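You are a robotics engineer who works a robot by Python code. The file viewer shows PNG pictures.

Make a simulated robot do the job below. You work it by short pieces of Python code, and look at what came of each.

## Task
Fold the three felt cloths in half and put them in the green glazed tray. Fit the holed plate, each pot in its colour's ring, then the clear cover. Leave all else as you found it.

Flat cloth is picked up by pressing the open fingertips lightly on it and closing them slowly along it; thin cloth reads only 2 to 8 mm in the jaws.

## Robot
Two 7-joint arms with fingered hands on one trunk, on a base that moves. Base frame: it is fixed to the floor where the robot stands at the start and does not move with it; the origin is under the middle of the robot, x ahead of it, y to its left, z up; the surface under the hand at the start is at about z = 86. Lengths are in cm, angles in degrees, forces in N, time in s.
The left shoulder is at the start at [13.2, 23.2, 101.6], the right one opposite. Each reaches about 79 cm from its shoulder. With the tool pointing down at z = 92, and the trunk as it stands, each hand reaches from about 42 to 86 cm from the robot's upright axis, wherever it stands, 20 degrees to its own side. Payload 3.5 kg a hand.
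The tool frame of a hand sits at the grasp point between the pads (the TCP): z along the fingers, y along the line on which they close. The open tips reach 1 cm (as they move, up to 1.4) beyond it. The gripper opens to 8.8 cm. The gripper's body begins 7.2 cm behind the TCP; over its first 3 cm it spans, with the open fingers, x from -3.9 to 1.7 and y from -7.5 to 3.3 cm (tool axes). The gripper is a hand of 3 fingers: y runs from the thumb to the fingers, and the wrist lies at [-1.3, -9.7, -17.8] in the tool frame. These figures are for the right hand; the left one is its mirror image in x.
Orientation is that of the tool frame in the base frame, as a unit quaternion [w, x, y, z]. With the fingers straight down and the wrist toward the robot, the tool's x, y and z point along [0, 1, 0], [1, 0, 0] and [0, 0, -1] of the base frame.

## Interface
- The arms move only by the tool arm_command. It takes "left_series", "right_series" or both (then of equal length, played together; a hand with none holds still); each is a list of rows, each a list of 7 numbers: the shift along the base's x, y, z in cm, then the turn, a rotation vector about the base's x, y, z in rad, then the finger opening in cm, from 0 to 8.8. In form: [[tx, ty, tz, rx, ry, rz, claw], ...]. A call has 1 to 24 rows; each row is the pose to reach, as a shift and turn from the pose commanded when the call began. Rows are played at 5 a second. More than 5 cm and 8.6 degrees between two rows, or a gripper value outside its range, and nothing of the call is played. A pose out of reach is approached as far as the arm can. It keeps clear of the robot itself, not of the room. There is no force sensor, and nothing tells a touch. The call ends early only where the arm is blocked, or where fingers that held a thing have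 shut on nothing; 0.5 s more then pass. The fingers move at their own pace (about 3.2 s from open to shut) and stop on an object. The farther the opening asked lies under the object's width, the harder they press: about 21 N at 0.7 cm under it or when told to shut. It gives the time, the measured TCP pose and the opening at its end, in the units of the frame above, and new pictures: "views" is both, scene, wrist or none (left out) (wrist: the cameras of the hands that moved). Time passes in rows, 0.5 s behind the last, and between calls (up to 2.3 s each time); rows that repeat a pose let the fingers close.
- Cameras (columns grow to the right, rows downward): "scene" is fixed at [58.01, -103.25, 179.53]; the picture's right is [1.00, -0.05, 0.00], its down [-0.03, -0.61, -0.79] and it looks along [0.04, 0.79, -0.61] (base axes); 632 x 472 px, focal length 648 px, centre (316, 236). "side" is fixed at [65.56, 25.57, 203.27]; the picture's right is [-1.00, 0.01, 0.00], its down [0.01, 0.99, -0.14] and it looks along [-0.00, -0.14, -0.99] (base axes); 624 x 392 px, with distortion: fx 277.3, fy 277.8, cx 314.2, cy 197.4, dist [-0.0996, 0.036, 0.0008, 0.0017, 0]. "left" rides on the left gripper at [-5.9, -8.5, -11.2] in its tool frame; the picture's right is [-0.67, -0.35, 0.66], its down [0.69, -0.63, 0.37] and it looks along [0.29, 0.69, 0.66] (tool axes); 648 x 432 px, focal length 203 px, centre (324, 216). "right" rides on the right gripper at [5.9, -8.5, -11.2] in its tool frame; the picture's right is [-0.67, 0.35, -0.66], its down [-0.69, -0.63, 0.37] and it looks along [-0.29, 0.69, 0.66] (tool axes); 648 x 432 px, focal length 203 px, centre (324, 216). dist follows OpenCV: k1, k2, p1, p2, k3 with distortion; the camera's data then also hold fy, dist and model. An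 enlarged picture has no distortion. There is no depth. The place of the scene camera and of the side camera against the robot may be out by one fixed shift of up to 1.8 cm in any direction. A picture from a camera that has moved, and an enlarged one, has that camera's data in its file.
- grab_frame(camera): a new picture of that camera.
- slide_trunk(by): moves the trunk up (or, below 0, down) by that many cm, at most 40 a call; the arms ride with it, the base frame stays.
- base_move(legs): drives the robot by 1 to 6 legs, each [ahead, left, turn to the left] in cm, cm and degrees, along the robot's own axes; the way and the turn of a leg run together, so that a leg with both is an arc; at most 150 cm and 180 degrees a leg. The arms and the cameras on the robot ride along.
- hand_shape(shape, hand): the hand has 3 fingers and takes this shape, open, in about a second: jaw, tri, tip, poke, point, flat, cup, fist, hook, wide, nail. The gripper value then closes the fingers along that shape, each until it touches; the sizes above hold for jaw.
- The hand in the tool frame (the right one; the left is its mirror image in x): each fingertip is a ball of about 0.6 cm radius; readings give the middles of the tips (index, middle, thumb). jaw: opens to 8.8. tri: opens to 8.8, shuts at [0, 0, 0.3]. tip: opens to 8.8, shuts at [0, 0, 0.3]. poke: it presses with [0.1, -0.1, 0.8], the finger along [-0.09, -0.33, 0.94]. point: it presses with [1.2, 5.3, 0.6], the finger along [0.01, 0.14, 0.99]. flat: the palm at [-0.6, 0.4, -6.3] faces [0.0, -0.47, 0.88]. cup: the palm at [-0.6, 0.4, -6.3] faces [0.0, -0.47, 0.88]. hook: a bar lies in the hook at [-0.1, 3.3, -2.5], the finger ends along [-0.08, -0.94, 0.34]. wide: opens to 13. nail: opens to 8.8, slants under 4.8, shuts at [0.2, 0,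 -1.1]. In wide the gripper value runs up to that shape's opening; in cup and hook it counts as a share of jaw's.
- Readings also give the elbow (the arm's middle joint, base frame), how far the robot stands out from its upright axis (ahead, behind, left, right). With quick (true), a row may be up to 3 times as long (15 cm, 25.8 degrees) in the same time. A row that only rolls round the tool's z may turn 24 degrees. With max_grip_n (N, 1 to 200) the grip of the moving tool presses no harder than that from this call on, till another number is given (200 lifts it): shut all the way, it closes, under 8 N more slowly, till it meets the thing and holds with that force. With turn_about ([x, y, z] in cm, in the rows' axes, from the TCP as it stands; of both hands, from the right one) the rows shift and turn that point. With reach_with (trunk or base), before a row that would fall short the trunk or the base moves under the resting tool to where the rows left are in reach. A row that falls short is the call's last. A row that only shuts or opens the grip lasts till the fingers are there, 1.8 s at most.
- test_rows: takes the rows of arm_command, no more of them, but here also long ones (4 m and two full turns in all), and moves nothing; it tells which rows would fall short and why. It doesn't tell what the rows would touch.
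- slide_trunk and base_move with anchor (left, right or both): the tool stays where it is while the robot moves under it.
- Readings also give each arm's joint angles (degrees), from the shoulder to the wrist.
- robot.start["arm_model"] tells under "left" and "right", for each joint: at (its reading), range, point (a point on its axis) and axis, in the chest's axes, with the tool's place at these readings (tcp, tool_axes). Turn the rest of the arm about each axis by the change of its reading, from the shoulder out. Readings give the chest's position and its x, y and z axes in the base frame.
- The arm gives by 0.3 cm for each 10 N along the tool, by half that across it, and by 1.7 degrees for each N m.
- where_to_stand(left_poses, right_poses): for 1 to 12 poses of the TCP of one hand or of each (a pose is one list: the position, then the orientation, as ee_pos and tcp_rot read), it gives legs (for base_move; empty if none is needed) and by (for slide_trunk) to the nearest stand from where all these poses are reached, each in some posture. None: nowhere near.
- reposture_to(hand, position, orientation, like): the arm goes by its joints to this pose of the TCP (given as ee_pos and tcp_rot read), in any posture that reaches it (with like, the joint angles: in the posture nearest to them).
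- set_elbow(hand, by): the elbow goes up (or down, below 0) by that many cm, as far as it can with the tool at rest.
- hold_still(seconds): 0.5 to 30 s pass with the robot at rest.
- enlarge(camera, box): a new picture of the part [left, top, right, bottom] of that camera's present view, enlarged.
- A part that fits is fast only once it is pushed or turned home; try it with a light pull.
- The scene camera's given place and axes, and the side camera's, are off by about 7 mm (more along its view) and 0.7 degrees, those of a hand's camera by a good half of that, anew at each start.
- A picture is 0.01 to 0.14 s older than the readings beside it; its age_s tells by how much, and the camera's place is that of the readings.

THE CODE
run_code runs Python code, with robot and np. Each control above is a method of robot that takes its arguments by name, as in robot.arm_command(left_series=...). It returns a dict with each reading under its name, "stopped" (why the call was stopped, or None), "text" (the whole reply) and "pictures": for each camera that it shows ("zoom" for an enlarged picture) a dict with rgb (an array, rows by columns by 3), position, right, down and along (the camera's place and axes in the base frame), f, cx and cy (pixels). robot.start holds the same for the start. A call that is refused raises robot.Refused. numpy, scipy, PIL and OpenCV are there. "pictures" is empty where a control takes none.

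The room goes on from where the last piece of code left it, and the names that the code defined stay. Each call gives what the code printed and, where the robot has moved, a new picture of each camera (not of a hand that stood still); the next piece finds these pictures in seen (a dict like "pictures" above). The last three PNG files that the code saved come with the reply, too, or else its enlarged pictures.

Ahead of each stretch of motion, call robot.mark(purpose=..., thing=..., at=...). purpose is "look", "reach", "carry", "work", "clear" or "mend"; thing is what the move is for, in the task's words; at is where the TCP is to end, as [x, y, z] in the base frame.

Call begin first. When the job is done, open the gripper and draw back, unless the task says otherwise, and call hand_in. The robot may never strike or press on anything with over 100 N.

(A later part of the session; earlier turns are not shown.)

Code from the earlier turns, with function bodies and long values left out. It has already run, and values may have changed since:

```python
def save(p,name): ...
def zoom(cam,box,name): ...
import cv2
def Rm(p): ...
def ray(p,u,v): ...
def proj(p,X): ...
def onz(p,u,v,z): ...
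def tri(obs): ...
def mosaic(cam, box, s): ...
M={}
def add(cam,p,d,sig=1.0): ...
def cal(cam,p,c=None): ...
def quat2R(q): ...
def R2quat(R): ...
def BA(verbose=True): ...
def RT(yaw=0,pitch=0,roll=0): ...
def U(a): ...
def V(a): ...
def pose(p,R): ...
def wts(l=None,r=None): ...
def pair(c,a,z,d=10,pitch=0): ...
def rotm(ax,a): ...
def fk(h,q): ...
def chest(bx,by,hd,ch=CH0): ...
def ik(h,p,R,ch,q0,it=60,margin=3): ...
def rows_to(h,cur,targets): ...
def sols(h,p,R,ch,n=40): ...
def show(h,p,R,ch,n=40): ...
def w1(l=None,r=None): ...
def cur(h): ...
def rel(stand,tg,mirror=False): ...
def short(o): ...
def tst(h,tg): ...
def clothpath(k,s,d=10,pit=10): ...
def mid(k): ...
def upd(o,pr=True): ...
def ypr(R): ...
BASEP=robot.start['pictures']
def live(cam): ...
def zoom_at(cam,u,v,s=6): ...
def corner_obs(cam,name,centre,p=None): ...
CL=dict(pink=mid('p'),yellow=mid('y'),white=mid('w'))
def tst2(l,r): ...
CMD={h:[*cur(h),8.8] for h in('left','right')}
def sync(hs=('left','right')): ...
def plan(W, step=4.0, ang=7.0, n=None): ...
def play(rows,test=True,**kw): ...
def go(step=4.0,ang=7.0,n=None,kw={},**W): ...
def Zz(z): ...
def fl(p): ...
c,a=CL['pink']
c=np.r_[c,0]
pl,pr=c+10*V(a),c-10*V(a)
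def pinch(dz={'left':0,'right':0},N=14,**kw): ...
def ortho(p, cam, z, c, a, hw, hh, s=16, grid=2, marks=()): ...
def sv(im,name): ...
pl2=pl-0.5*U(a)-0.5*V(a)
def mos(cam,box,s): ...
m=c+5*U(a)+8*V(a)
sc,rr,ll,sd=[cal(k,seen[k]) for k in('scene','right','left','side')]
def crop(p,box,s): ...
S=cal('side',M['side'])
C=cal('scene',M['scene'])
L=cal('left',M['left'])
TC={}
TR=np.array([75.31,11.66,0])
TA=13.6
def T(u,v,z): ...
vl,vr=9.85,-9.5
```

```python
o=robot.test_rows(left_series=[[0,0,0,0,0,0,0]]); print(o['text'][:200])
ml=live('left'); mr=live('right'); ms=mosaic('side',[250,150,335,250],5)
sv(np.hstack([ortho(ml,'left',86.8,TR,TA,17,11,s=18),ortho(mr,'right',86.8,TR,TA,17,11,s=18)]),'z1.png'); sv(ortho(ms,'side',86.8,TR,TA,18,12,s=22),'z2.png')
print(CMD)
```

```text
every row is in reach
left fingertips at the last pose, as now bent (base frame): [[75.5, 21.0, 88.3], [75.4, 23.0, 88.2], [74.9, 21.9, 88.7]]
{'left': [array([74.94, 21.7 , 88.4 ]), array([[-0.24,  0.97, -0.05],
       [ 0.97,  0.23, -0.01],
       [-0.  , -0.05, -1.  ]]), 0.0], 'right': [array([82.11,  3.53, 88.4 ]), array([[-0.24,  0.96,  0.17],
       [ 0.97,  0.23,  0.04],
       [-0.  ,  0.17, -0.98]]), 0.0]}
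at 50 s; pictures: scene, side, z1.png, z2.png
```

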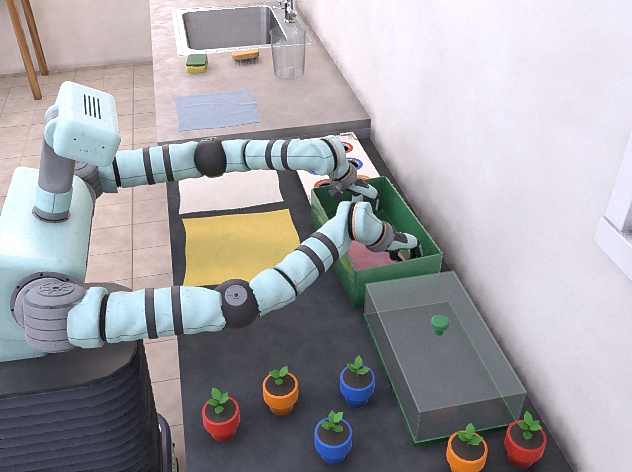

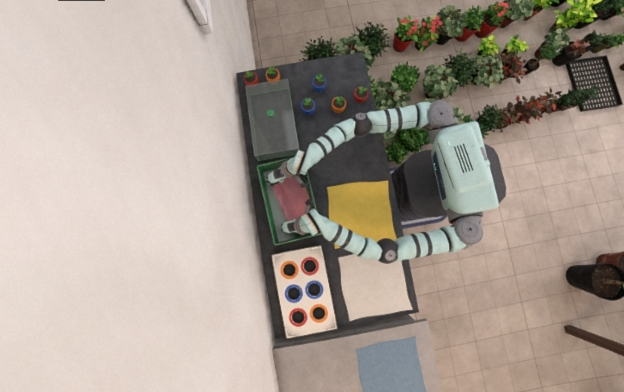

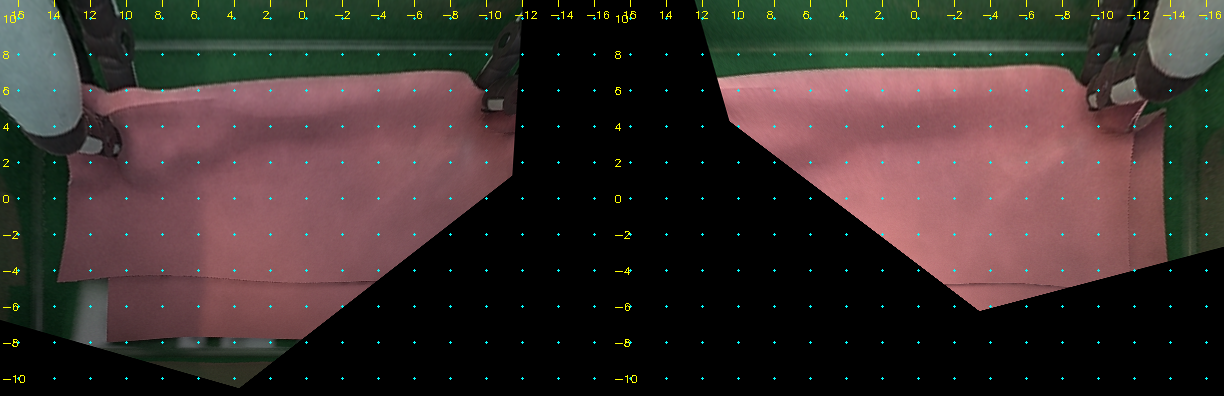

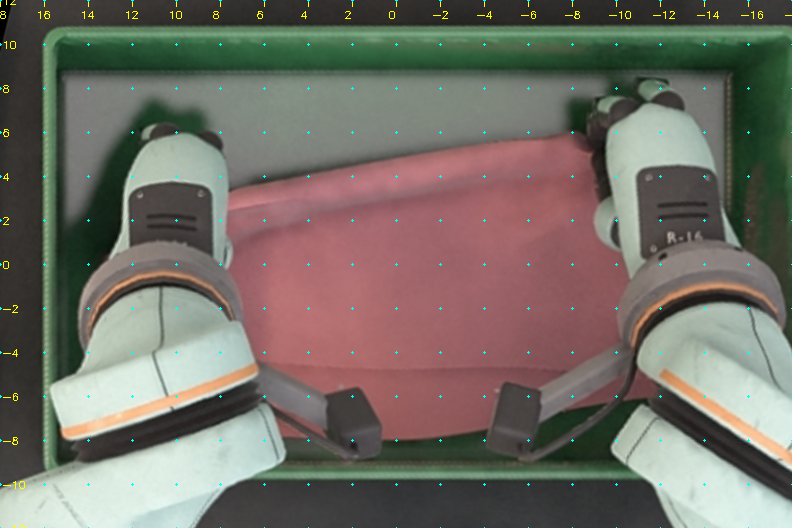

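```python
robot.mark(purpose='work',thing='pink felt cloth',at=fl(T(1.2,9.6,87.7)))
o=go(left=[(T(3.2,9.85,88.1),RT(TA,4),0),(T(4.3,9.85,88.0),RT(TA,5),2.0),(T(4.3,9.85,87.45),RT(TA,5),2.0)],n=[3,5,3])
ml=live('left'); sv(ortho(ml,'left',86.8,TR,TA,17,11,s=22),'z1.png'); save(zoom_at('left',330,250,3),'z2.png')
```

```text
t 52.6 stopped None base [-0.26, -0.25, 9.1] chest [7.28, 1.15, 100.77]
  left [76.96, 22.22, 87.73] ypr [13.5  4.7 -0.2] g 2.02 elbow [38.9, 31.4, 100.7] q [103.4, 29.9, -56.2, 46.5, 71.7, -81.0, 67.3]
  right [82.03, 3.42, 88.49] ypr [13.4 10.1  0.4] g 0.29 elbow [46.7, -17.5, 99.2] q [100.2, 28.1, -45.7, 44.1, 63.5, -72.5, 51.4]
   ["left joints allow a turn about the tool's z of: [40.0, -30.0]"]
    left rows 11 cmd [77.17 22.24 87.45] err [-0.21 -0.02  0.28] tips [[-0.44, 1.65, 0.31], [0.84, 1.6, 0.37], [0.03, -1.63, 0.19]]
at 53 s; pictures: scene, left, side, z1.png, z2.png
```

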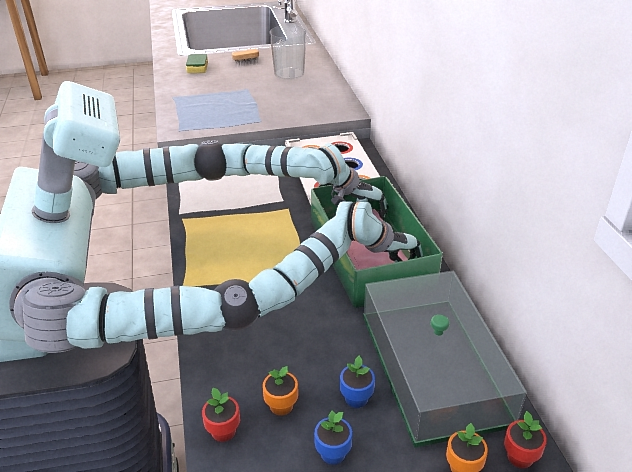

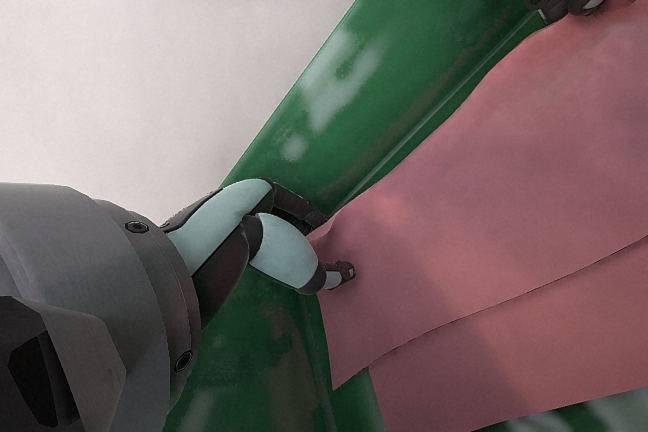

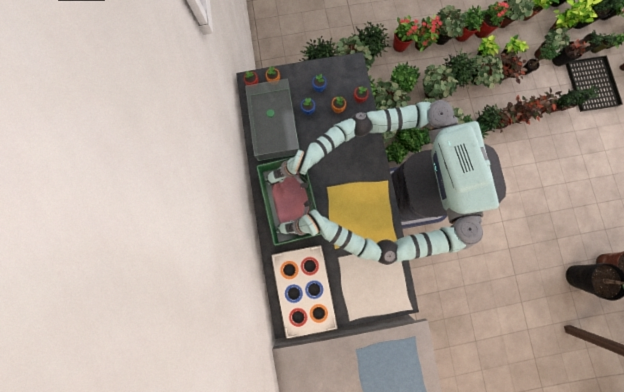

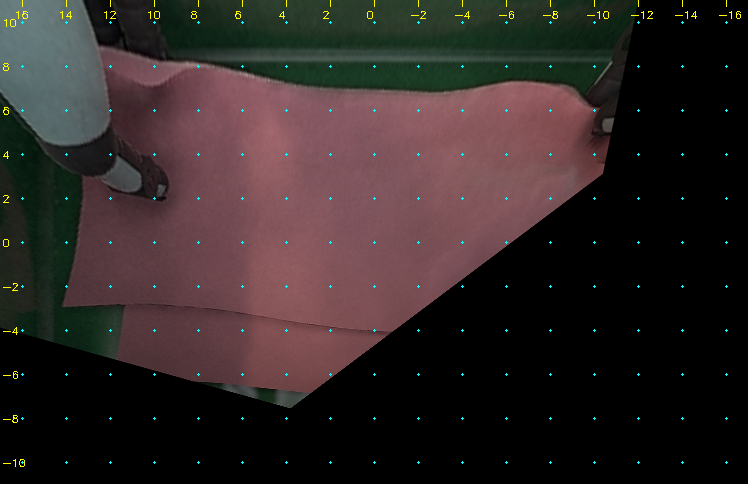

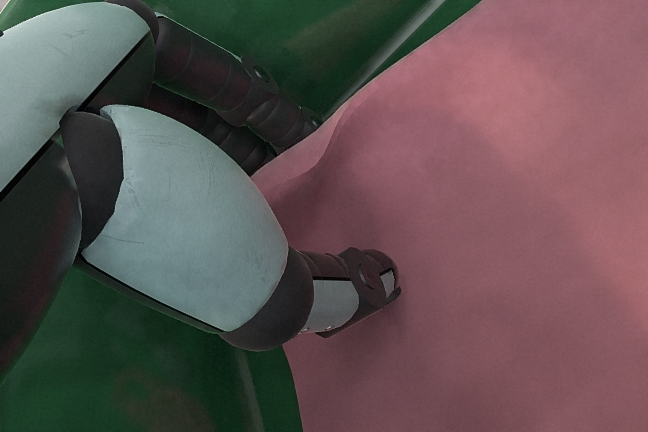

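```python
o=go(left=[(T(2.55,9.45,87.5),RT(TA,5),5.2),(T(2.55,9.45,87.5),RT(TA,5),5.2)],n=[9,1])
ml=live('left'); sv(ortho(ml,'left',86.8,TR,TA,17,11,s=22),'z1.png')
```

```text
t 55.1 stopped None base [-0.26, -0.25, 9.1] chest [7.26, 1.15, 100.77]
  left [75.33, 21.42, 87.85] ypr [13.6  4.5 -0.2] g 5.33 elbow [38.5, 33.0, 100.3] q [101.7, 32.6, -56.0, 55.0, 72.4, -85.6, 73.3]
  right [82.03, 3.42, 88.49] ypr [13.4 10.1  0.4] g 0.29 elbow [46.7, -17.5, 99.2] q [100.2, 28.0, -45.7, 44.0, 63.6, -72.5, 51.4]
   ["left joints allow a turn about the tool's z of: [60.0, -40.0]"]
    left rows 10 cmd [75.57 21.44 87.5 ] err [-0.24 -0.02  0.35] tips [[-0.49, 3.1, 0.3], [0.89, 3.07, 0.34], [0.01, -3.35, 0.32]]
at 55 s; pictures: scene, left, side, z1.png
```

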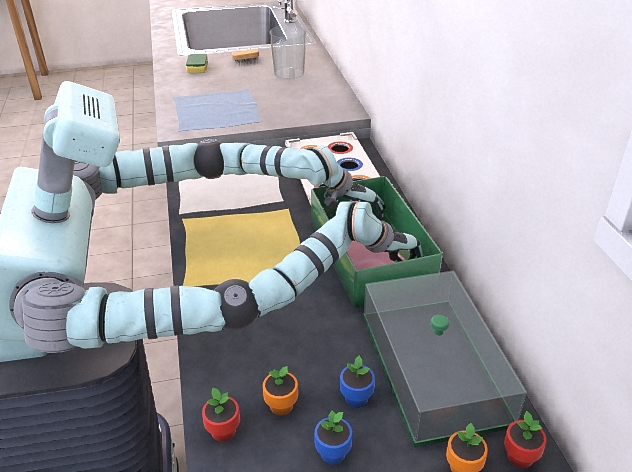

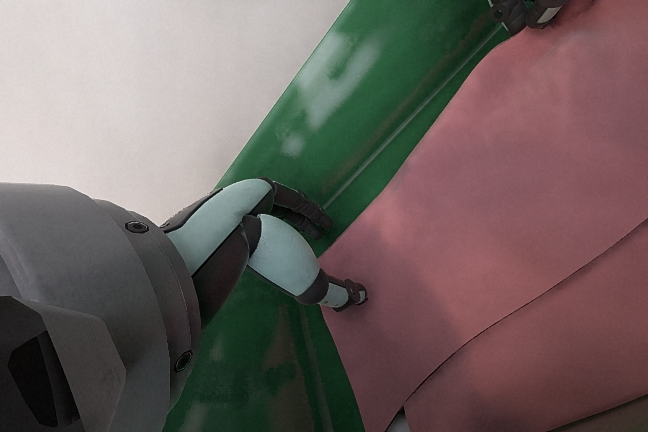

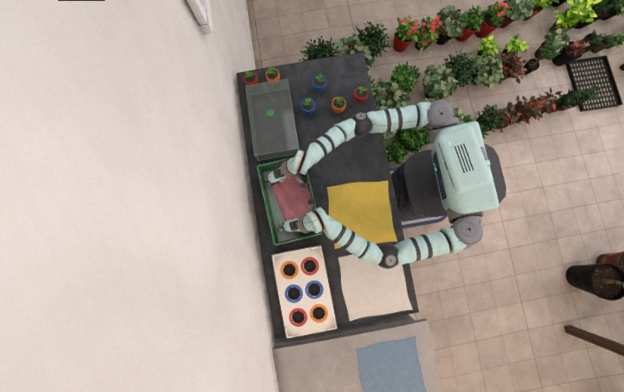

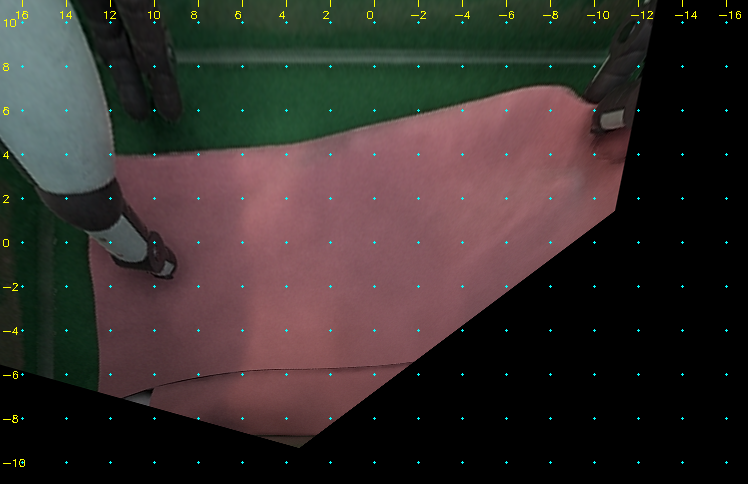

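```python
robot.mark(purpose='mend',thing='pink felt cloth',at=fl(T(-3,12,87.6)))
o=go(left=[(T(4.45,9.75,87.45),RT(TA,5),4.0),(T(4.2,9.75,89.0),RT(TA,3),4.0),(T(1.0,10.5,91.0),RT(TA,-8,0),2.0)],n=[6,2,4])
ml=live('left'); ms=mosaic('side',[250,150,335,250],5); sv(ortho(ml,'left',86.8,TR,TA,17,11,s=26,grid=1),'z1.png'); sv(ortho(ms,'side',86.8,TR,TA,18,12,s=22),'z2.png')
```

```text
t 58.2 stopped None base [-0.26, -0.24, 9.1] chest [7.36, 1.18, 100.76]
  left [73.75, 22.14, 91.14] ypr [13.6 -8.1  0.1] g 2.27 elbow [39.2, 29.5, 103.6] q [108.9, 27.5, -49.8, 37.9, 85.2, -98.6, 64.8]
  right [82.09, 3.44, 88.47] ypr [13.4 10.1  0.4] g 0.29 elbow [46.7, -17.6, 99.2] q [100.2, 28.1, -45.7, 44.2, 63.6, -72.6, 51.5]
   ["left joints allow a turn about the tool's z of: [40.0, -20.0]"]
    left rows 12 cmd [73.81 22.1  91.  ] err [-0.06  0.04  0.14] tips [[-0.49, 1.38, 0.26], [0.87, 1.67, 0.22], [0.1, -1.12, 0.12]]
at 58 s; pictures: scene, left, side, z1.png, z2.png
```

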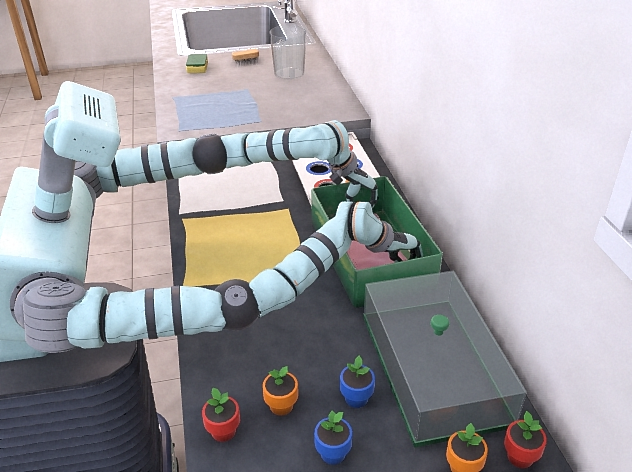

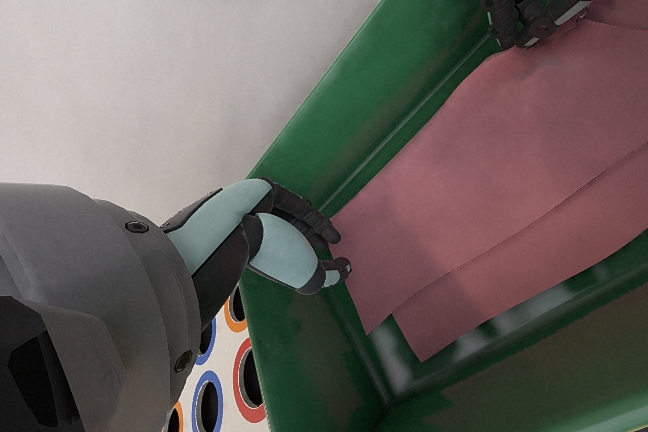

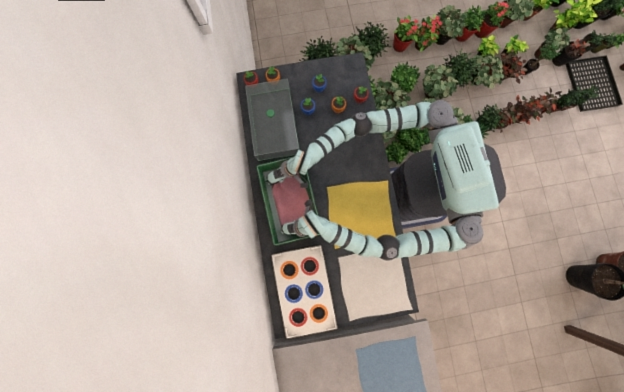

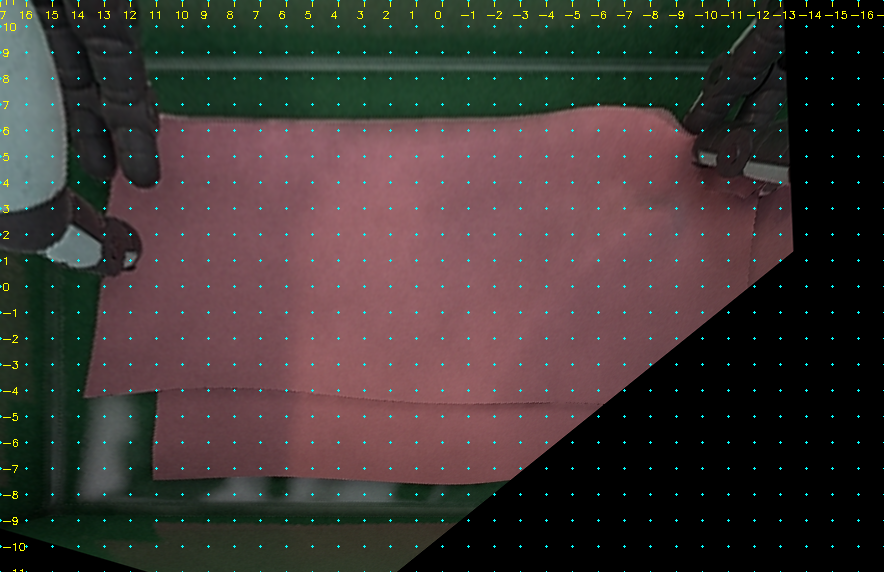

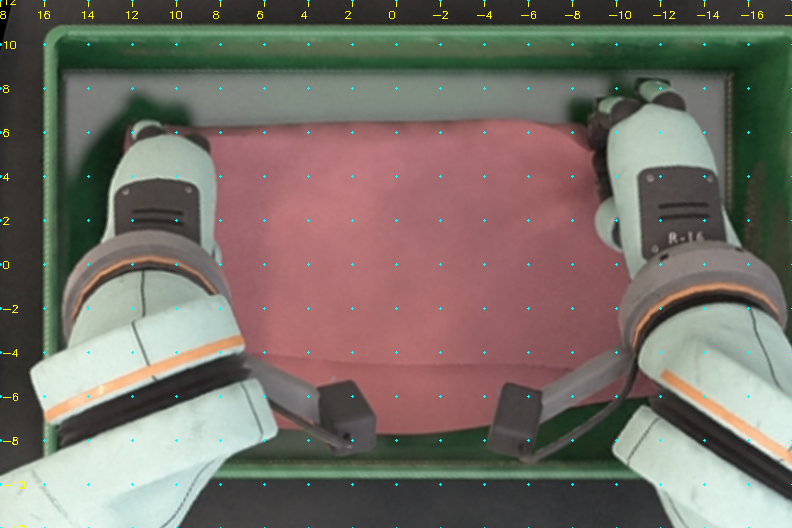

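```python
IDX=np.array([-0.5,0.75,0.3])
def by_tip(p,R,t): return p-R@t
Ra,Rb=RT(TA,-15,10),RT(TA,-24,10)
pa,pb=by_tip(T(-2.0,12.45,86.88),Ra,IDX),by_tip(T(-5.1,11.1,86.92),Rb,IDX)
robot.mark(purpose='mend',thing='pink felt cloth',at=fl(pb))
o=go(left=[(pa+Zz(1.5),Ra,0.3),(pa,Ra,0.3),(pb,Rb,0.3)],n=[5,3,7])
if o:
    ml=live('left'); sv(ortho(ml,'left',86.8,TR,TA,17,11,s=26,grid=1),'z1.png')
```

```text
t 61.7 stopped None base [-0.26, -0.25, 9.1] chest [7.3, 1.14, 100.77]
  left [67.04, 21.52, 87.82] ypr [ 13.5 -23.8  10.1] g 0.43 elbow [39.3, 29.6, 101.9] q [105.9, 26.8, -50.1, 43.8, 99.7, -123.6, 75.6]
  right [82.05, 3.42, 88.49] ypr [13.4 10.1  0.4] g 0.29 elbow [46.7, -17.5, 99.2] q [100.2, 28.1, -45.7, 44.1, 63.6, -72.5, 51.4]
   ["left joints allow a turn about the tool's z of: [40.0, -30.0]"]
    left rows 15 cmd [67.12 21.55 87.57] err [-0.08 -0.03  0.25] tips [[-0.42, 0.71, 0.3], [0.86, 0.7, 0.28], [0.01, -0.85, 0.15]]
at 62 s; pictures: scene, left, side, z1.png
```

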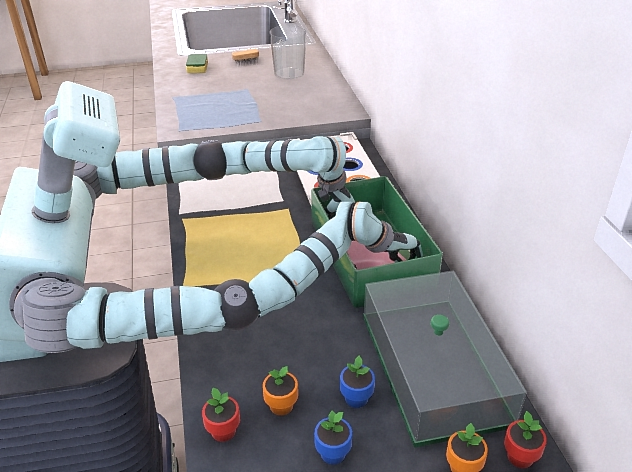

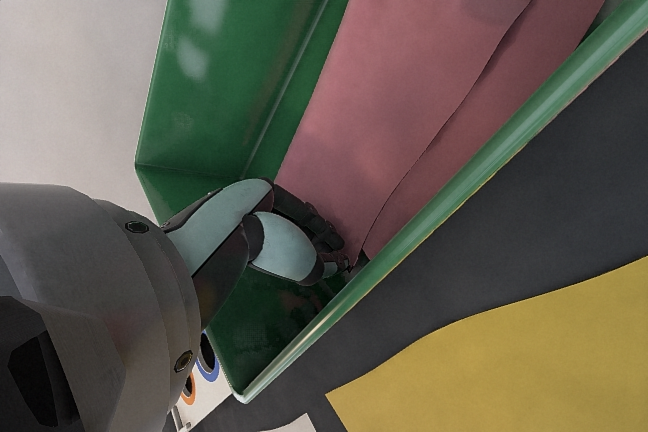

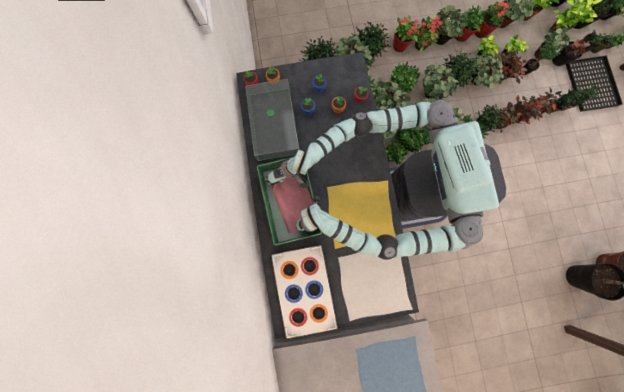

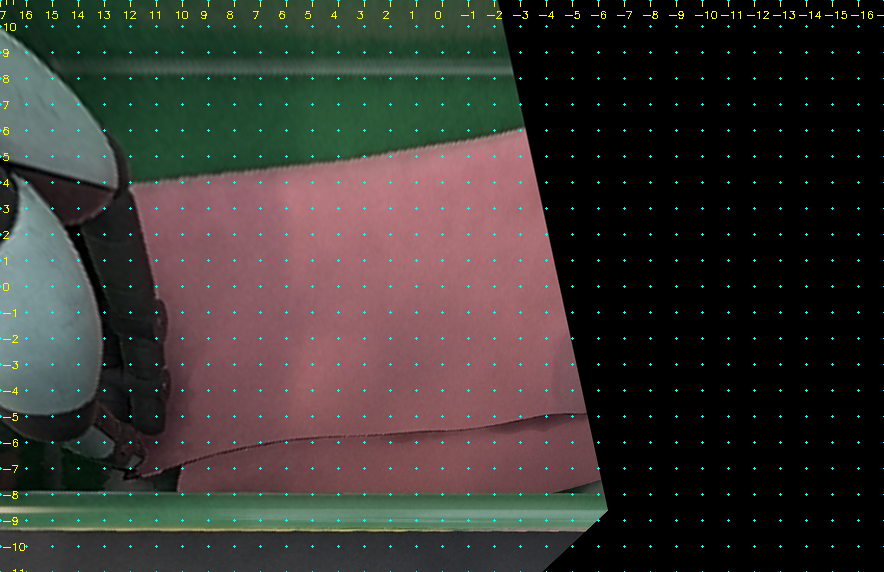

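```python
ms=mosaic('side',[250,150,335,250],6); sv(ortho(ms,'side',86.8,TR,TA,18,12,s=30,grid=1),'z2.png'); mr=live('right'); sv(ortho(mr,'right',86.8,TR,TA,17,11,s=26,grid=1),'z1.png')
```

```text
at 62 s; pictures: z2.png, z1.png
```

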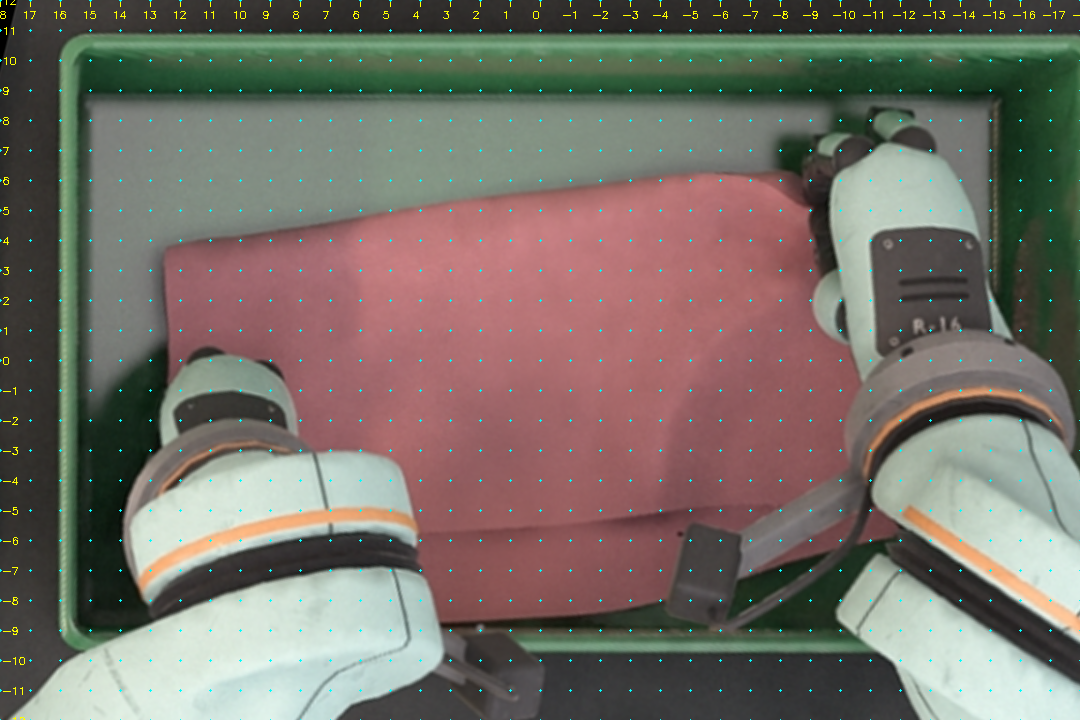

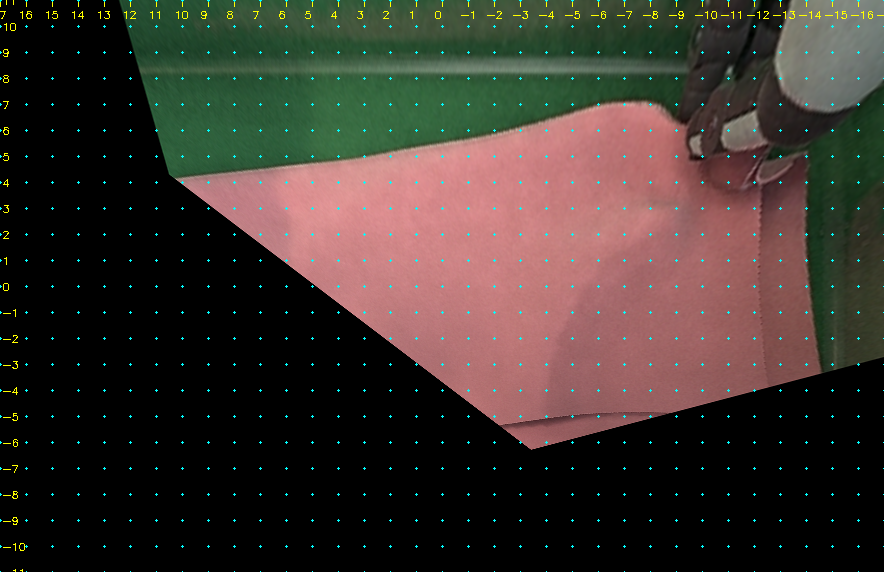

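```python
robot.mark(purpose='clear',thing='pink felt cloth',at=fl(T(-3,-10,101)))
o=go(left=[(pb+Zz(1.6)+0.6*U(TA),RT(TA,-21,9),0.3),(T(-2.5,10.5,94),RT(TA,-8,3),1.5),(T(-4,11,101),RT(TA,0),4)],
     right=[(T(4.2,-9.5,88.6),RT(TA,10),2.4),(T(2.5,-9.5,94),RT(TA,8),2.8),(T(-3,-9.5,101),RT(TA,4),5)],n=[5,3,3])
ml=live('left'); mr=live('right'); ms=mosaic('side',[250,150,335,250],5)
sv(np.hstack([ortho(ml,'left',86.8,TR,TA,17,11,s=18),ortho(mr,'right',86.8,TR,TA,17,11,s=18)]),'z1.png'); sv(ortho(ms,'side',86.8,TR,TA,18,12,s=22),'z2.png')
```

```text
t 65.1 stopped None base [-0.26, -0.25, 9.1] chest [7.31, 1.17, 100.82]
  left [68.6, 21.45, 101.14] ypr [13.3 -0.   0. ] g 3.96 elbow [37.4, 35.3, 106.3] q [110.4, 39.8, -47.9, 66.6, 93.3, -114.9, 85.0]
  right [74.51, 1.66, 101.19] ypr [13.5  4.  -0.1] g 4.97 elbow [46.8, -20.9, 104.8] q [107.5, 36.8, -40.8, 62.0, 84.0, -105.8, 67.9]
   ["left joints allow a turn about the tool's z of: [70.0, -50.0]", "right joints allow a turn about the tool's z of: [60.0, -60.0]"]
    left rows 11 cmd [ 68.84  21.41 101.  ] err [-0.24  0.04  0.14] tips [[-0.44, 2.5, 0.26], [0.91, 2.61, 0.29], [0.01, -2.73, 0.28]]
    right rows 11 cmd [ 74.63   1.72 101.  ] err [-0.12 -0.06  0.19] tips [[0.4, 3.06, 0.39], [-0.87, 3.11, 0.41], [-0.01, -3.14, 0.35]]
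at 65 s; pictures: scene, right, left, side, z1.png, z2.png
```

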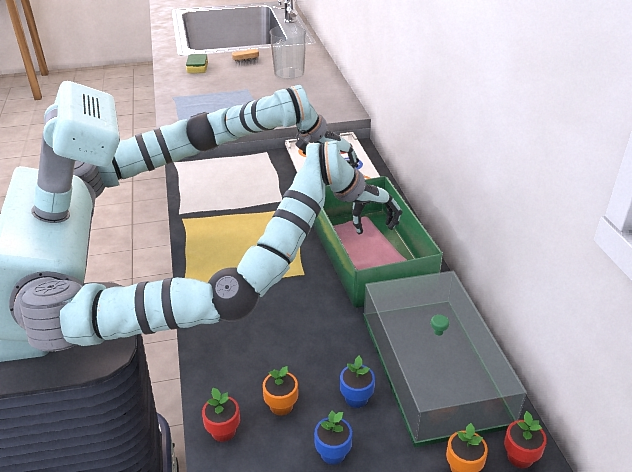

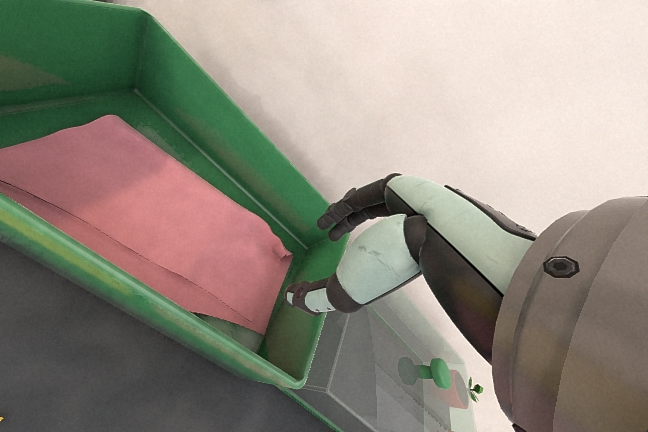

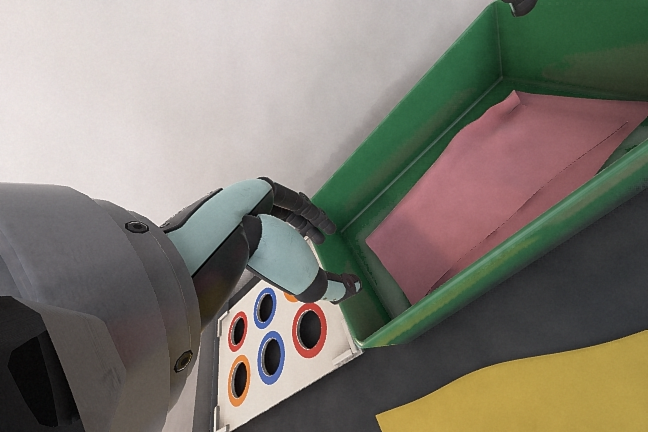

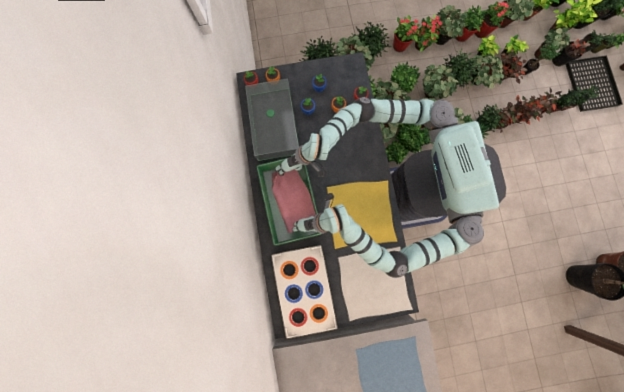

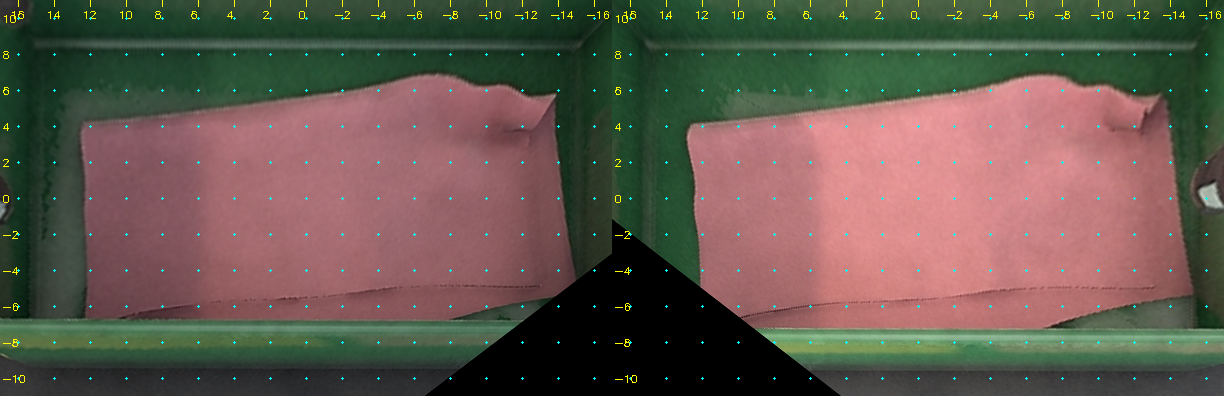

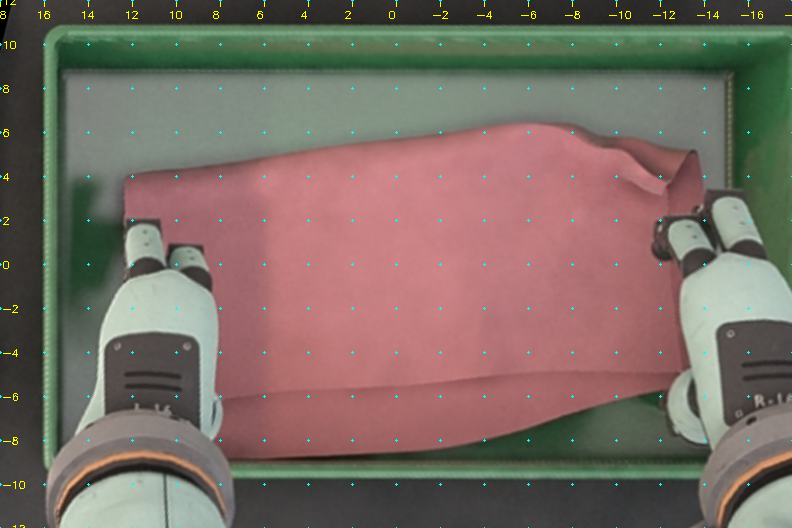

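```python
c,a=CL['yellow']; c=np.r_[c,0]
pl,pr=c+10*V(a)+0.3*U(a),c-10*V(a)+0.3*U(a)
robot.mark(purpose='reach',thing='yellow felt cloth',at=fl(pl+Zz(87)))
Ry=RT(a,0.8)
o=go(left=[(T(-15,14,99.5),RT(10,0),6.4),(pl+2*U(a)+Zz(92),Ry,6.4),(pl+Zz(88.2),Ry,6.4),(pl+Zz(86.55),Ry,6.4)],
     right=[(T(-15,-6,100),RT(10,2),6.4),(pr+2*U(a)+Zz(92),Ry,6.4),(pr+Zz(88.2),Ry,6.4),(pr+Zz(86.62),Ry,6.4)],step=[4,4,2.2,0.6])
def cloth_view(name='z1.png'):
    ml=live('left'); mr=live('right')
    ims=[ortho(ml,'left',86.1,c,a,16,15,s=14),ortho(mr,'right',86.1,c,a,16,15,s=14)]
    u,v=proj(cal('side',BASEP['side']),np.r_[c[:2],86])[0]
    ms=mosaic('side',[int(u-48),int(v-46),int(u+48),int(v+46)],4); ims.append(ortho(ms,'side',86.1,c,a,16,15,s=14))
    sv(np.hstack(ims),name)
if o: cloth_view()
```

```text
t 68.3 stopped None base [-0.26, -0.24, 9.1] chest [7.03, 1.19, 100.82]
  left [44.27, 26.85, 86.99] ypr [ 6.8  1.  -0.2] g 6.3 elbow [21.9, 52.7, 101.2] q [77.3, 79.4, -43.3, 140.5, 95.2, -106.0, 109.8]
  right [46.67, 6.87, 87.05] ypr [6.4 0.7 0.2] g 6.23 elbow [46.8, -22.5, 104.1] q [107.9, 41.0, -69.9, 124.8, 106.3, -128.8, 151.8]
   ["left joints allow a turn about the tool's z of: [130.0, -40.0]", "right joints allow a turn about the tool's z of: [60.0, -160.0]"]
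    left rows 14 cmd [44.6  26.75 86.55] err [-0.33  0.1   0.44] tips [[-0.54, 3.67, 0.32], [0.99, 3.81, 0.33], [0.07, -3.93, 0.21]]
    right rows 14 cmd [46.94  6.89 86.62] err [-0.27 -0.02  0.43] tips [[0.56, 3.55, 0.49], [-1.04, 3.7, 0.28], [0.05, -3.82, 0.32]]
at 68 s; pictures: scene, right, left, side, z1.png
```

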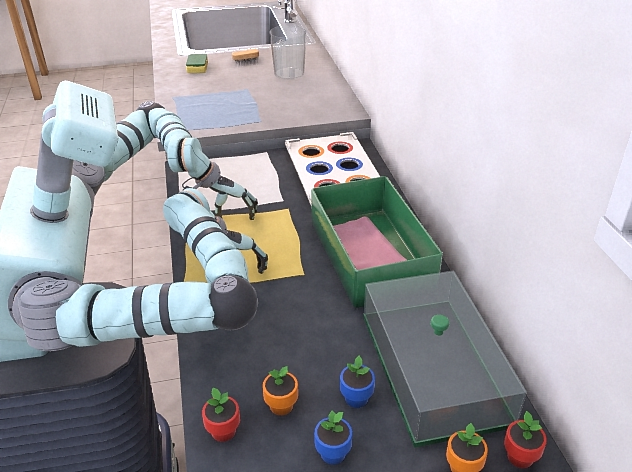

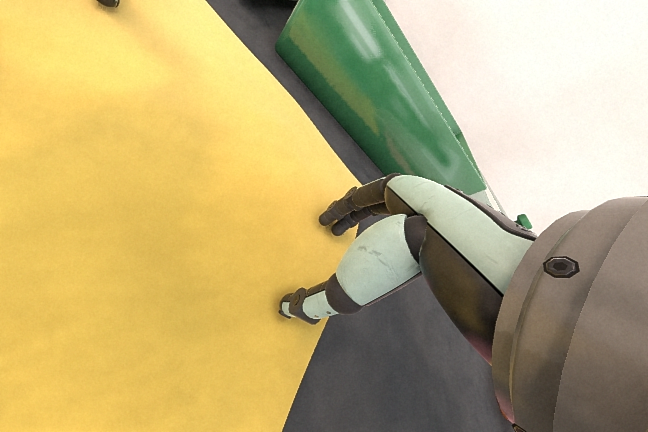

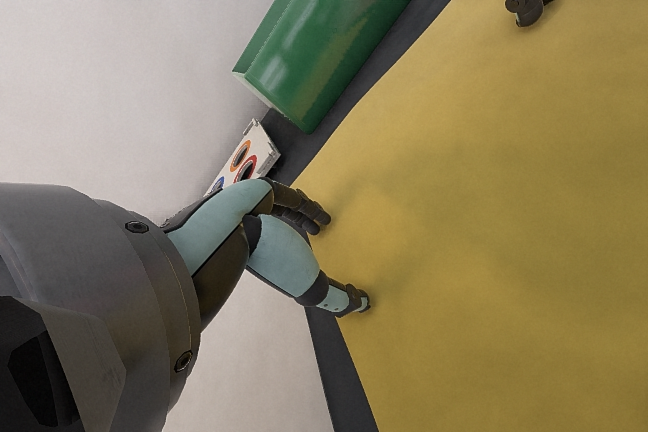

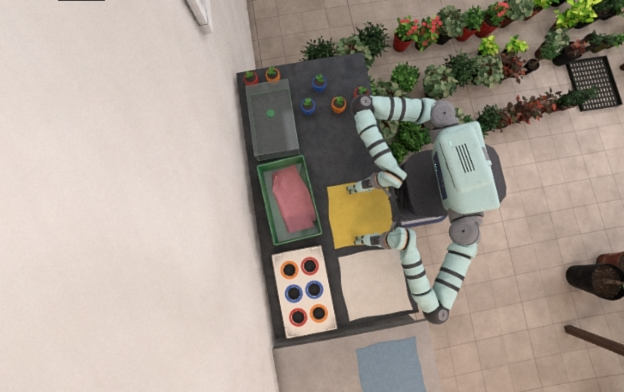

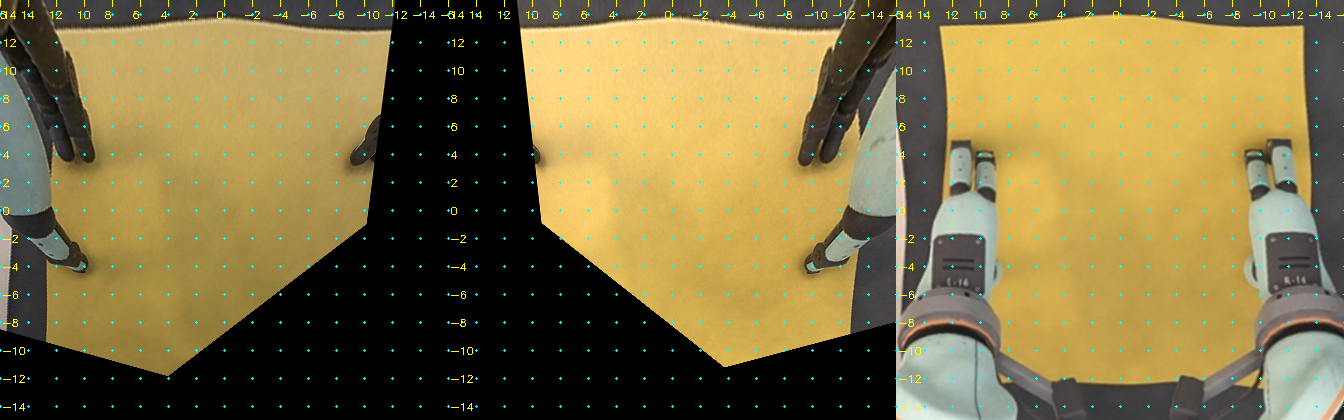

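```python
robot.mark(purpose='work',thing='yellow felt cloth',at=fl(pl+Zz(87)))
o=go(left=[(pl+Zz(86.55),RT(a,1.3),3.0)],right=[(pr+Zz(86.62),RT(a,1.3),3.0)],n=[9],kw=dict(test=False))
cloth_view(); save(zoom_at('scene',245,235,4),'z3.png')
```

```text
t 72.1 stopped None base [-0.25, -0.24, 9.1] chest [7.15, 1.21, 100.77]
  left [44.42, 26.84, 86.83] ypr [ 6.8  1.6 -0.3] g 2.38 elbow [21.8, 52.7, 101.0] q [76.8, 79.5, -43.2, 140.9, 94.0, -105.7, 110.0]
  right [46.8, 6.87, 86.91] ypr [6.5 1.1 0.1] g 2.66 elbow [46.8, -22.5, 104.1] q [108.0, 41.0, -70.2, 125.1, 105.9, -129.0, 152.1]
   ["left joints allow a turn about the tool's z of: [130.0, -40.0]", "right joints allow a turn about the tool's z of: [60.0, -160.0]"]
    left rows 9 cmd [44.6  26.75 86.55] err [-0.18  0.09  0.28] tips [[-0.5, 1.29, 0.22], [0.88, 1.78, 0.22], [-0.13, -0.67, -0.09]]
    right rows 9 cmd [46.94  6.89 86.62] err [-0.14 -0.02  0.29] tips [[0.48, 1.27, 0.13], [-0.94, 1.9, 0.18], [0.12, -1.07, 0.14]]
at 72 s; pictures: scene, right, left, side, z1.png, z3.png
```

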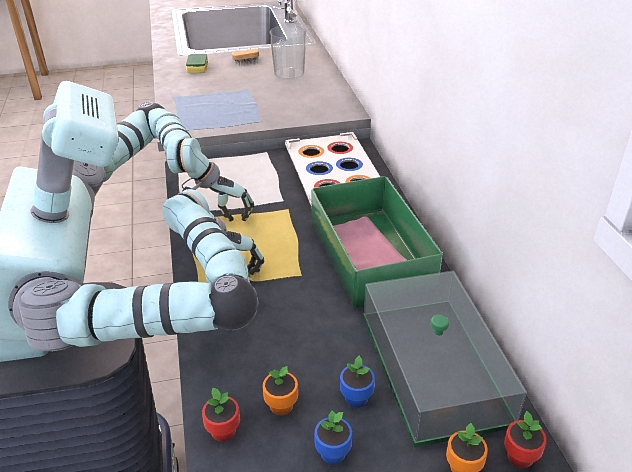

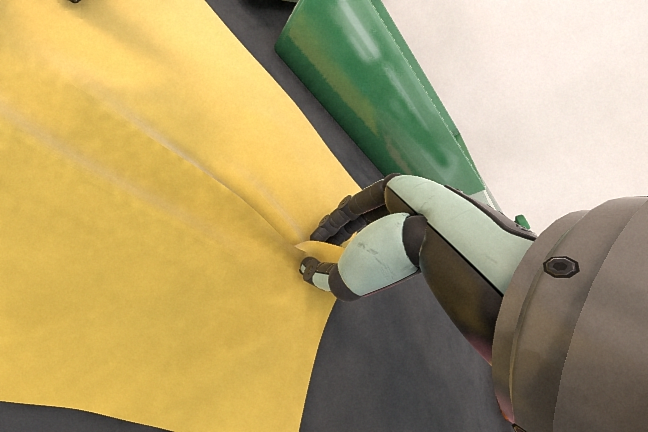

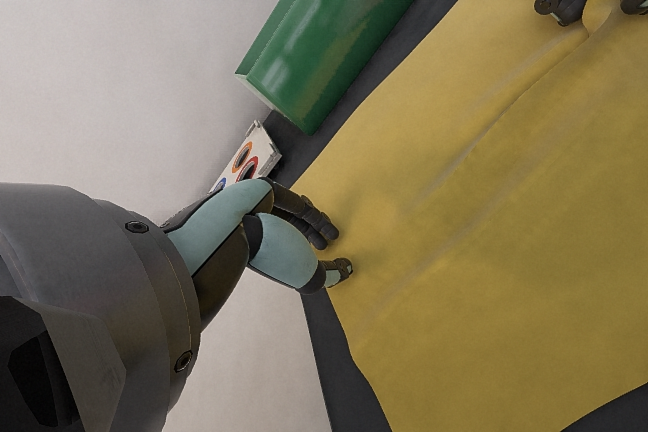

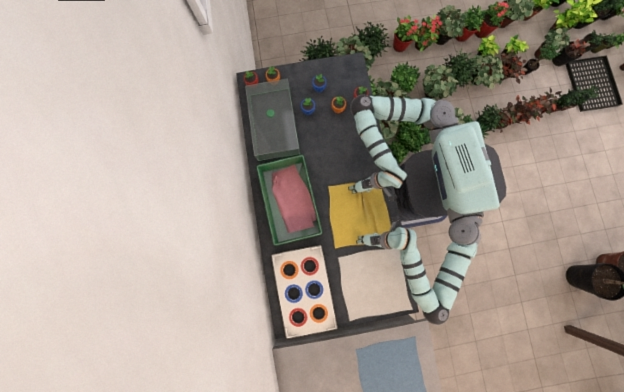

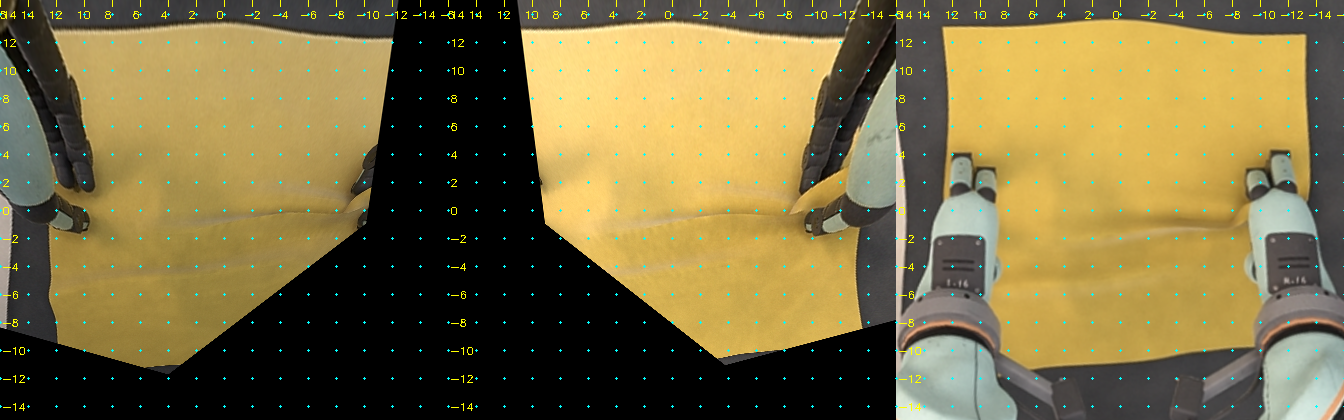

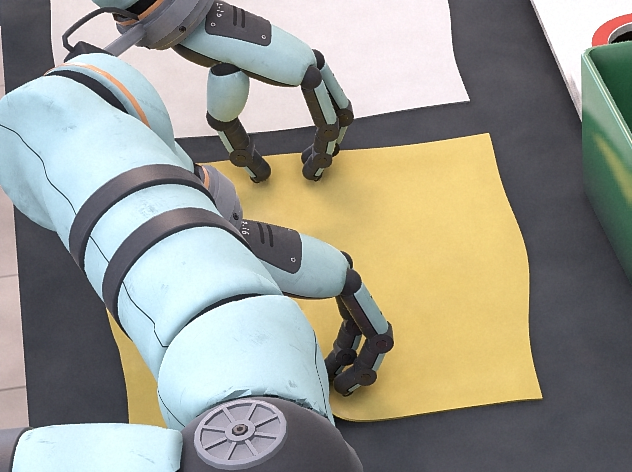

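```python
def Cc(u,v,z): return c+u*U(a)+v*V(a)+Zz(z)
robot.mark(purpose='mend',thing='yellow felt cloth',at=fl(Cc(2,9.5,87)))
o=go(left=[(Cc(0.3,10,87.7),RT(a,2),3.0),(Cc(0.5,9.4,87.9),RT(a,3),6.4),(Cc(0.5,9.4,87.8),RT(a,3),6.4),(Cc(0.5,9.4,86.7),RT(a,3),6.4)],n=[2,6,1,3])
o=go(left=[(Cc(1.8,9.4,86.55),RT(a,4),3.8)],n=[8],kw=dict(test=False))
cloth_view(); save(zoom_at('scene',245,225,5),'z3.png')
```

```text
t 73.2 stopped stopped in row 1 (left hand): the held thing left the tool; the commanded pose is now the measured one base [-0.26, -0.25, 9.1] chest [7.18, 1.23, 100.77]
  left [44.37, 26.82, 87.13] ypr [ 6.8  1.4 -0.3] g 3.35 elbow [21.8, 52.7, 101.3] q [77.5, 79.7, -43.1, 140.9, 95.0, -105.9, 110.2]
  right [46.86, 6.87, 87.05] ypr [6.3 1.4 0. ] g 2.05 elbow [46.8, -22.5, 104.3] q [108.3, 41.1, -70.3, 125.1, 106.1, -129.1, 152.3]
   ["left joints allow a turn about the tool's z of: [130.0, -40.0]", 'stopped in row 1 (left hand): the held thing left the tool; the commanded pose is now the measured one']
    left rows 12 cmd [44.87 26.18 86.7 ] err [-0.5   0.64  0.43] tips [[-0.43, 2.16, 0.47], [1.0, 2.35, 0.45], [0.0, -2.83, 0.24]]
t 75.4 stopped None base [-0.26, -0.24, 9.1] chest [6.9, 1.16, 100.82]
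  left [45.89, 26.33, 87.02] ypr [6.4 2.9 0.3] g 5.29 elbow [23.2, 52.1, 100.4] q [78.0, 76.4, -44.6, 138.3, 91.8, -106.9, 109.4]
  right [46.73, 6.84, 87.09] ypr [6.4 1.4 0.2] g 1.87 elbow [46.8, -22.5, 104.1] q [107.9, 41.0, -70.2, 124.8, 105.8, -129.0, 151.9]
   ["left joints allow a turn about the tool's z of: [130.0, -40.0]"]
    left rows 8 cmd [46.16 26.33 86.55] err [-0.27 -0.    0.47] tips [[-0.51, 2.03, 0.28], [0.87, 2.53, 0.3], [0.57, -4.43, 0.21]]
at 76 s; pictures: scene, right, left, side, z1.png, z3.png
```

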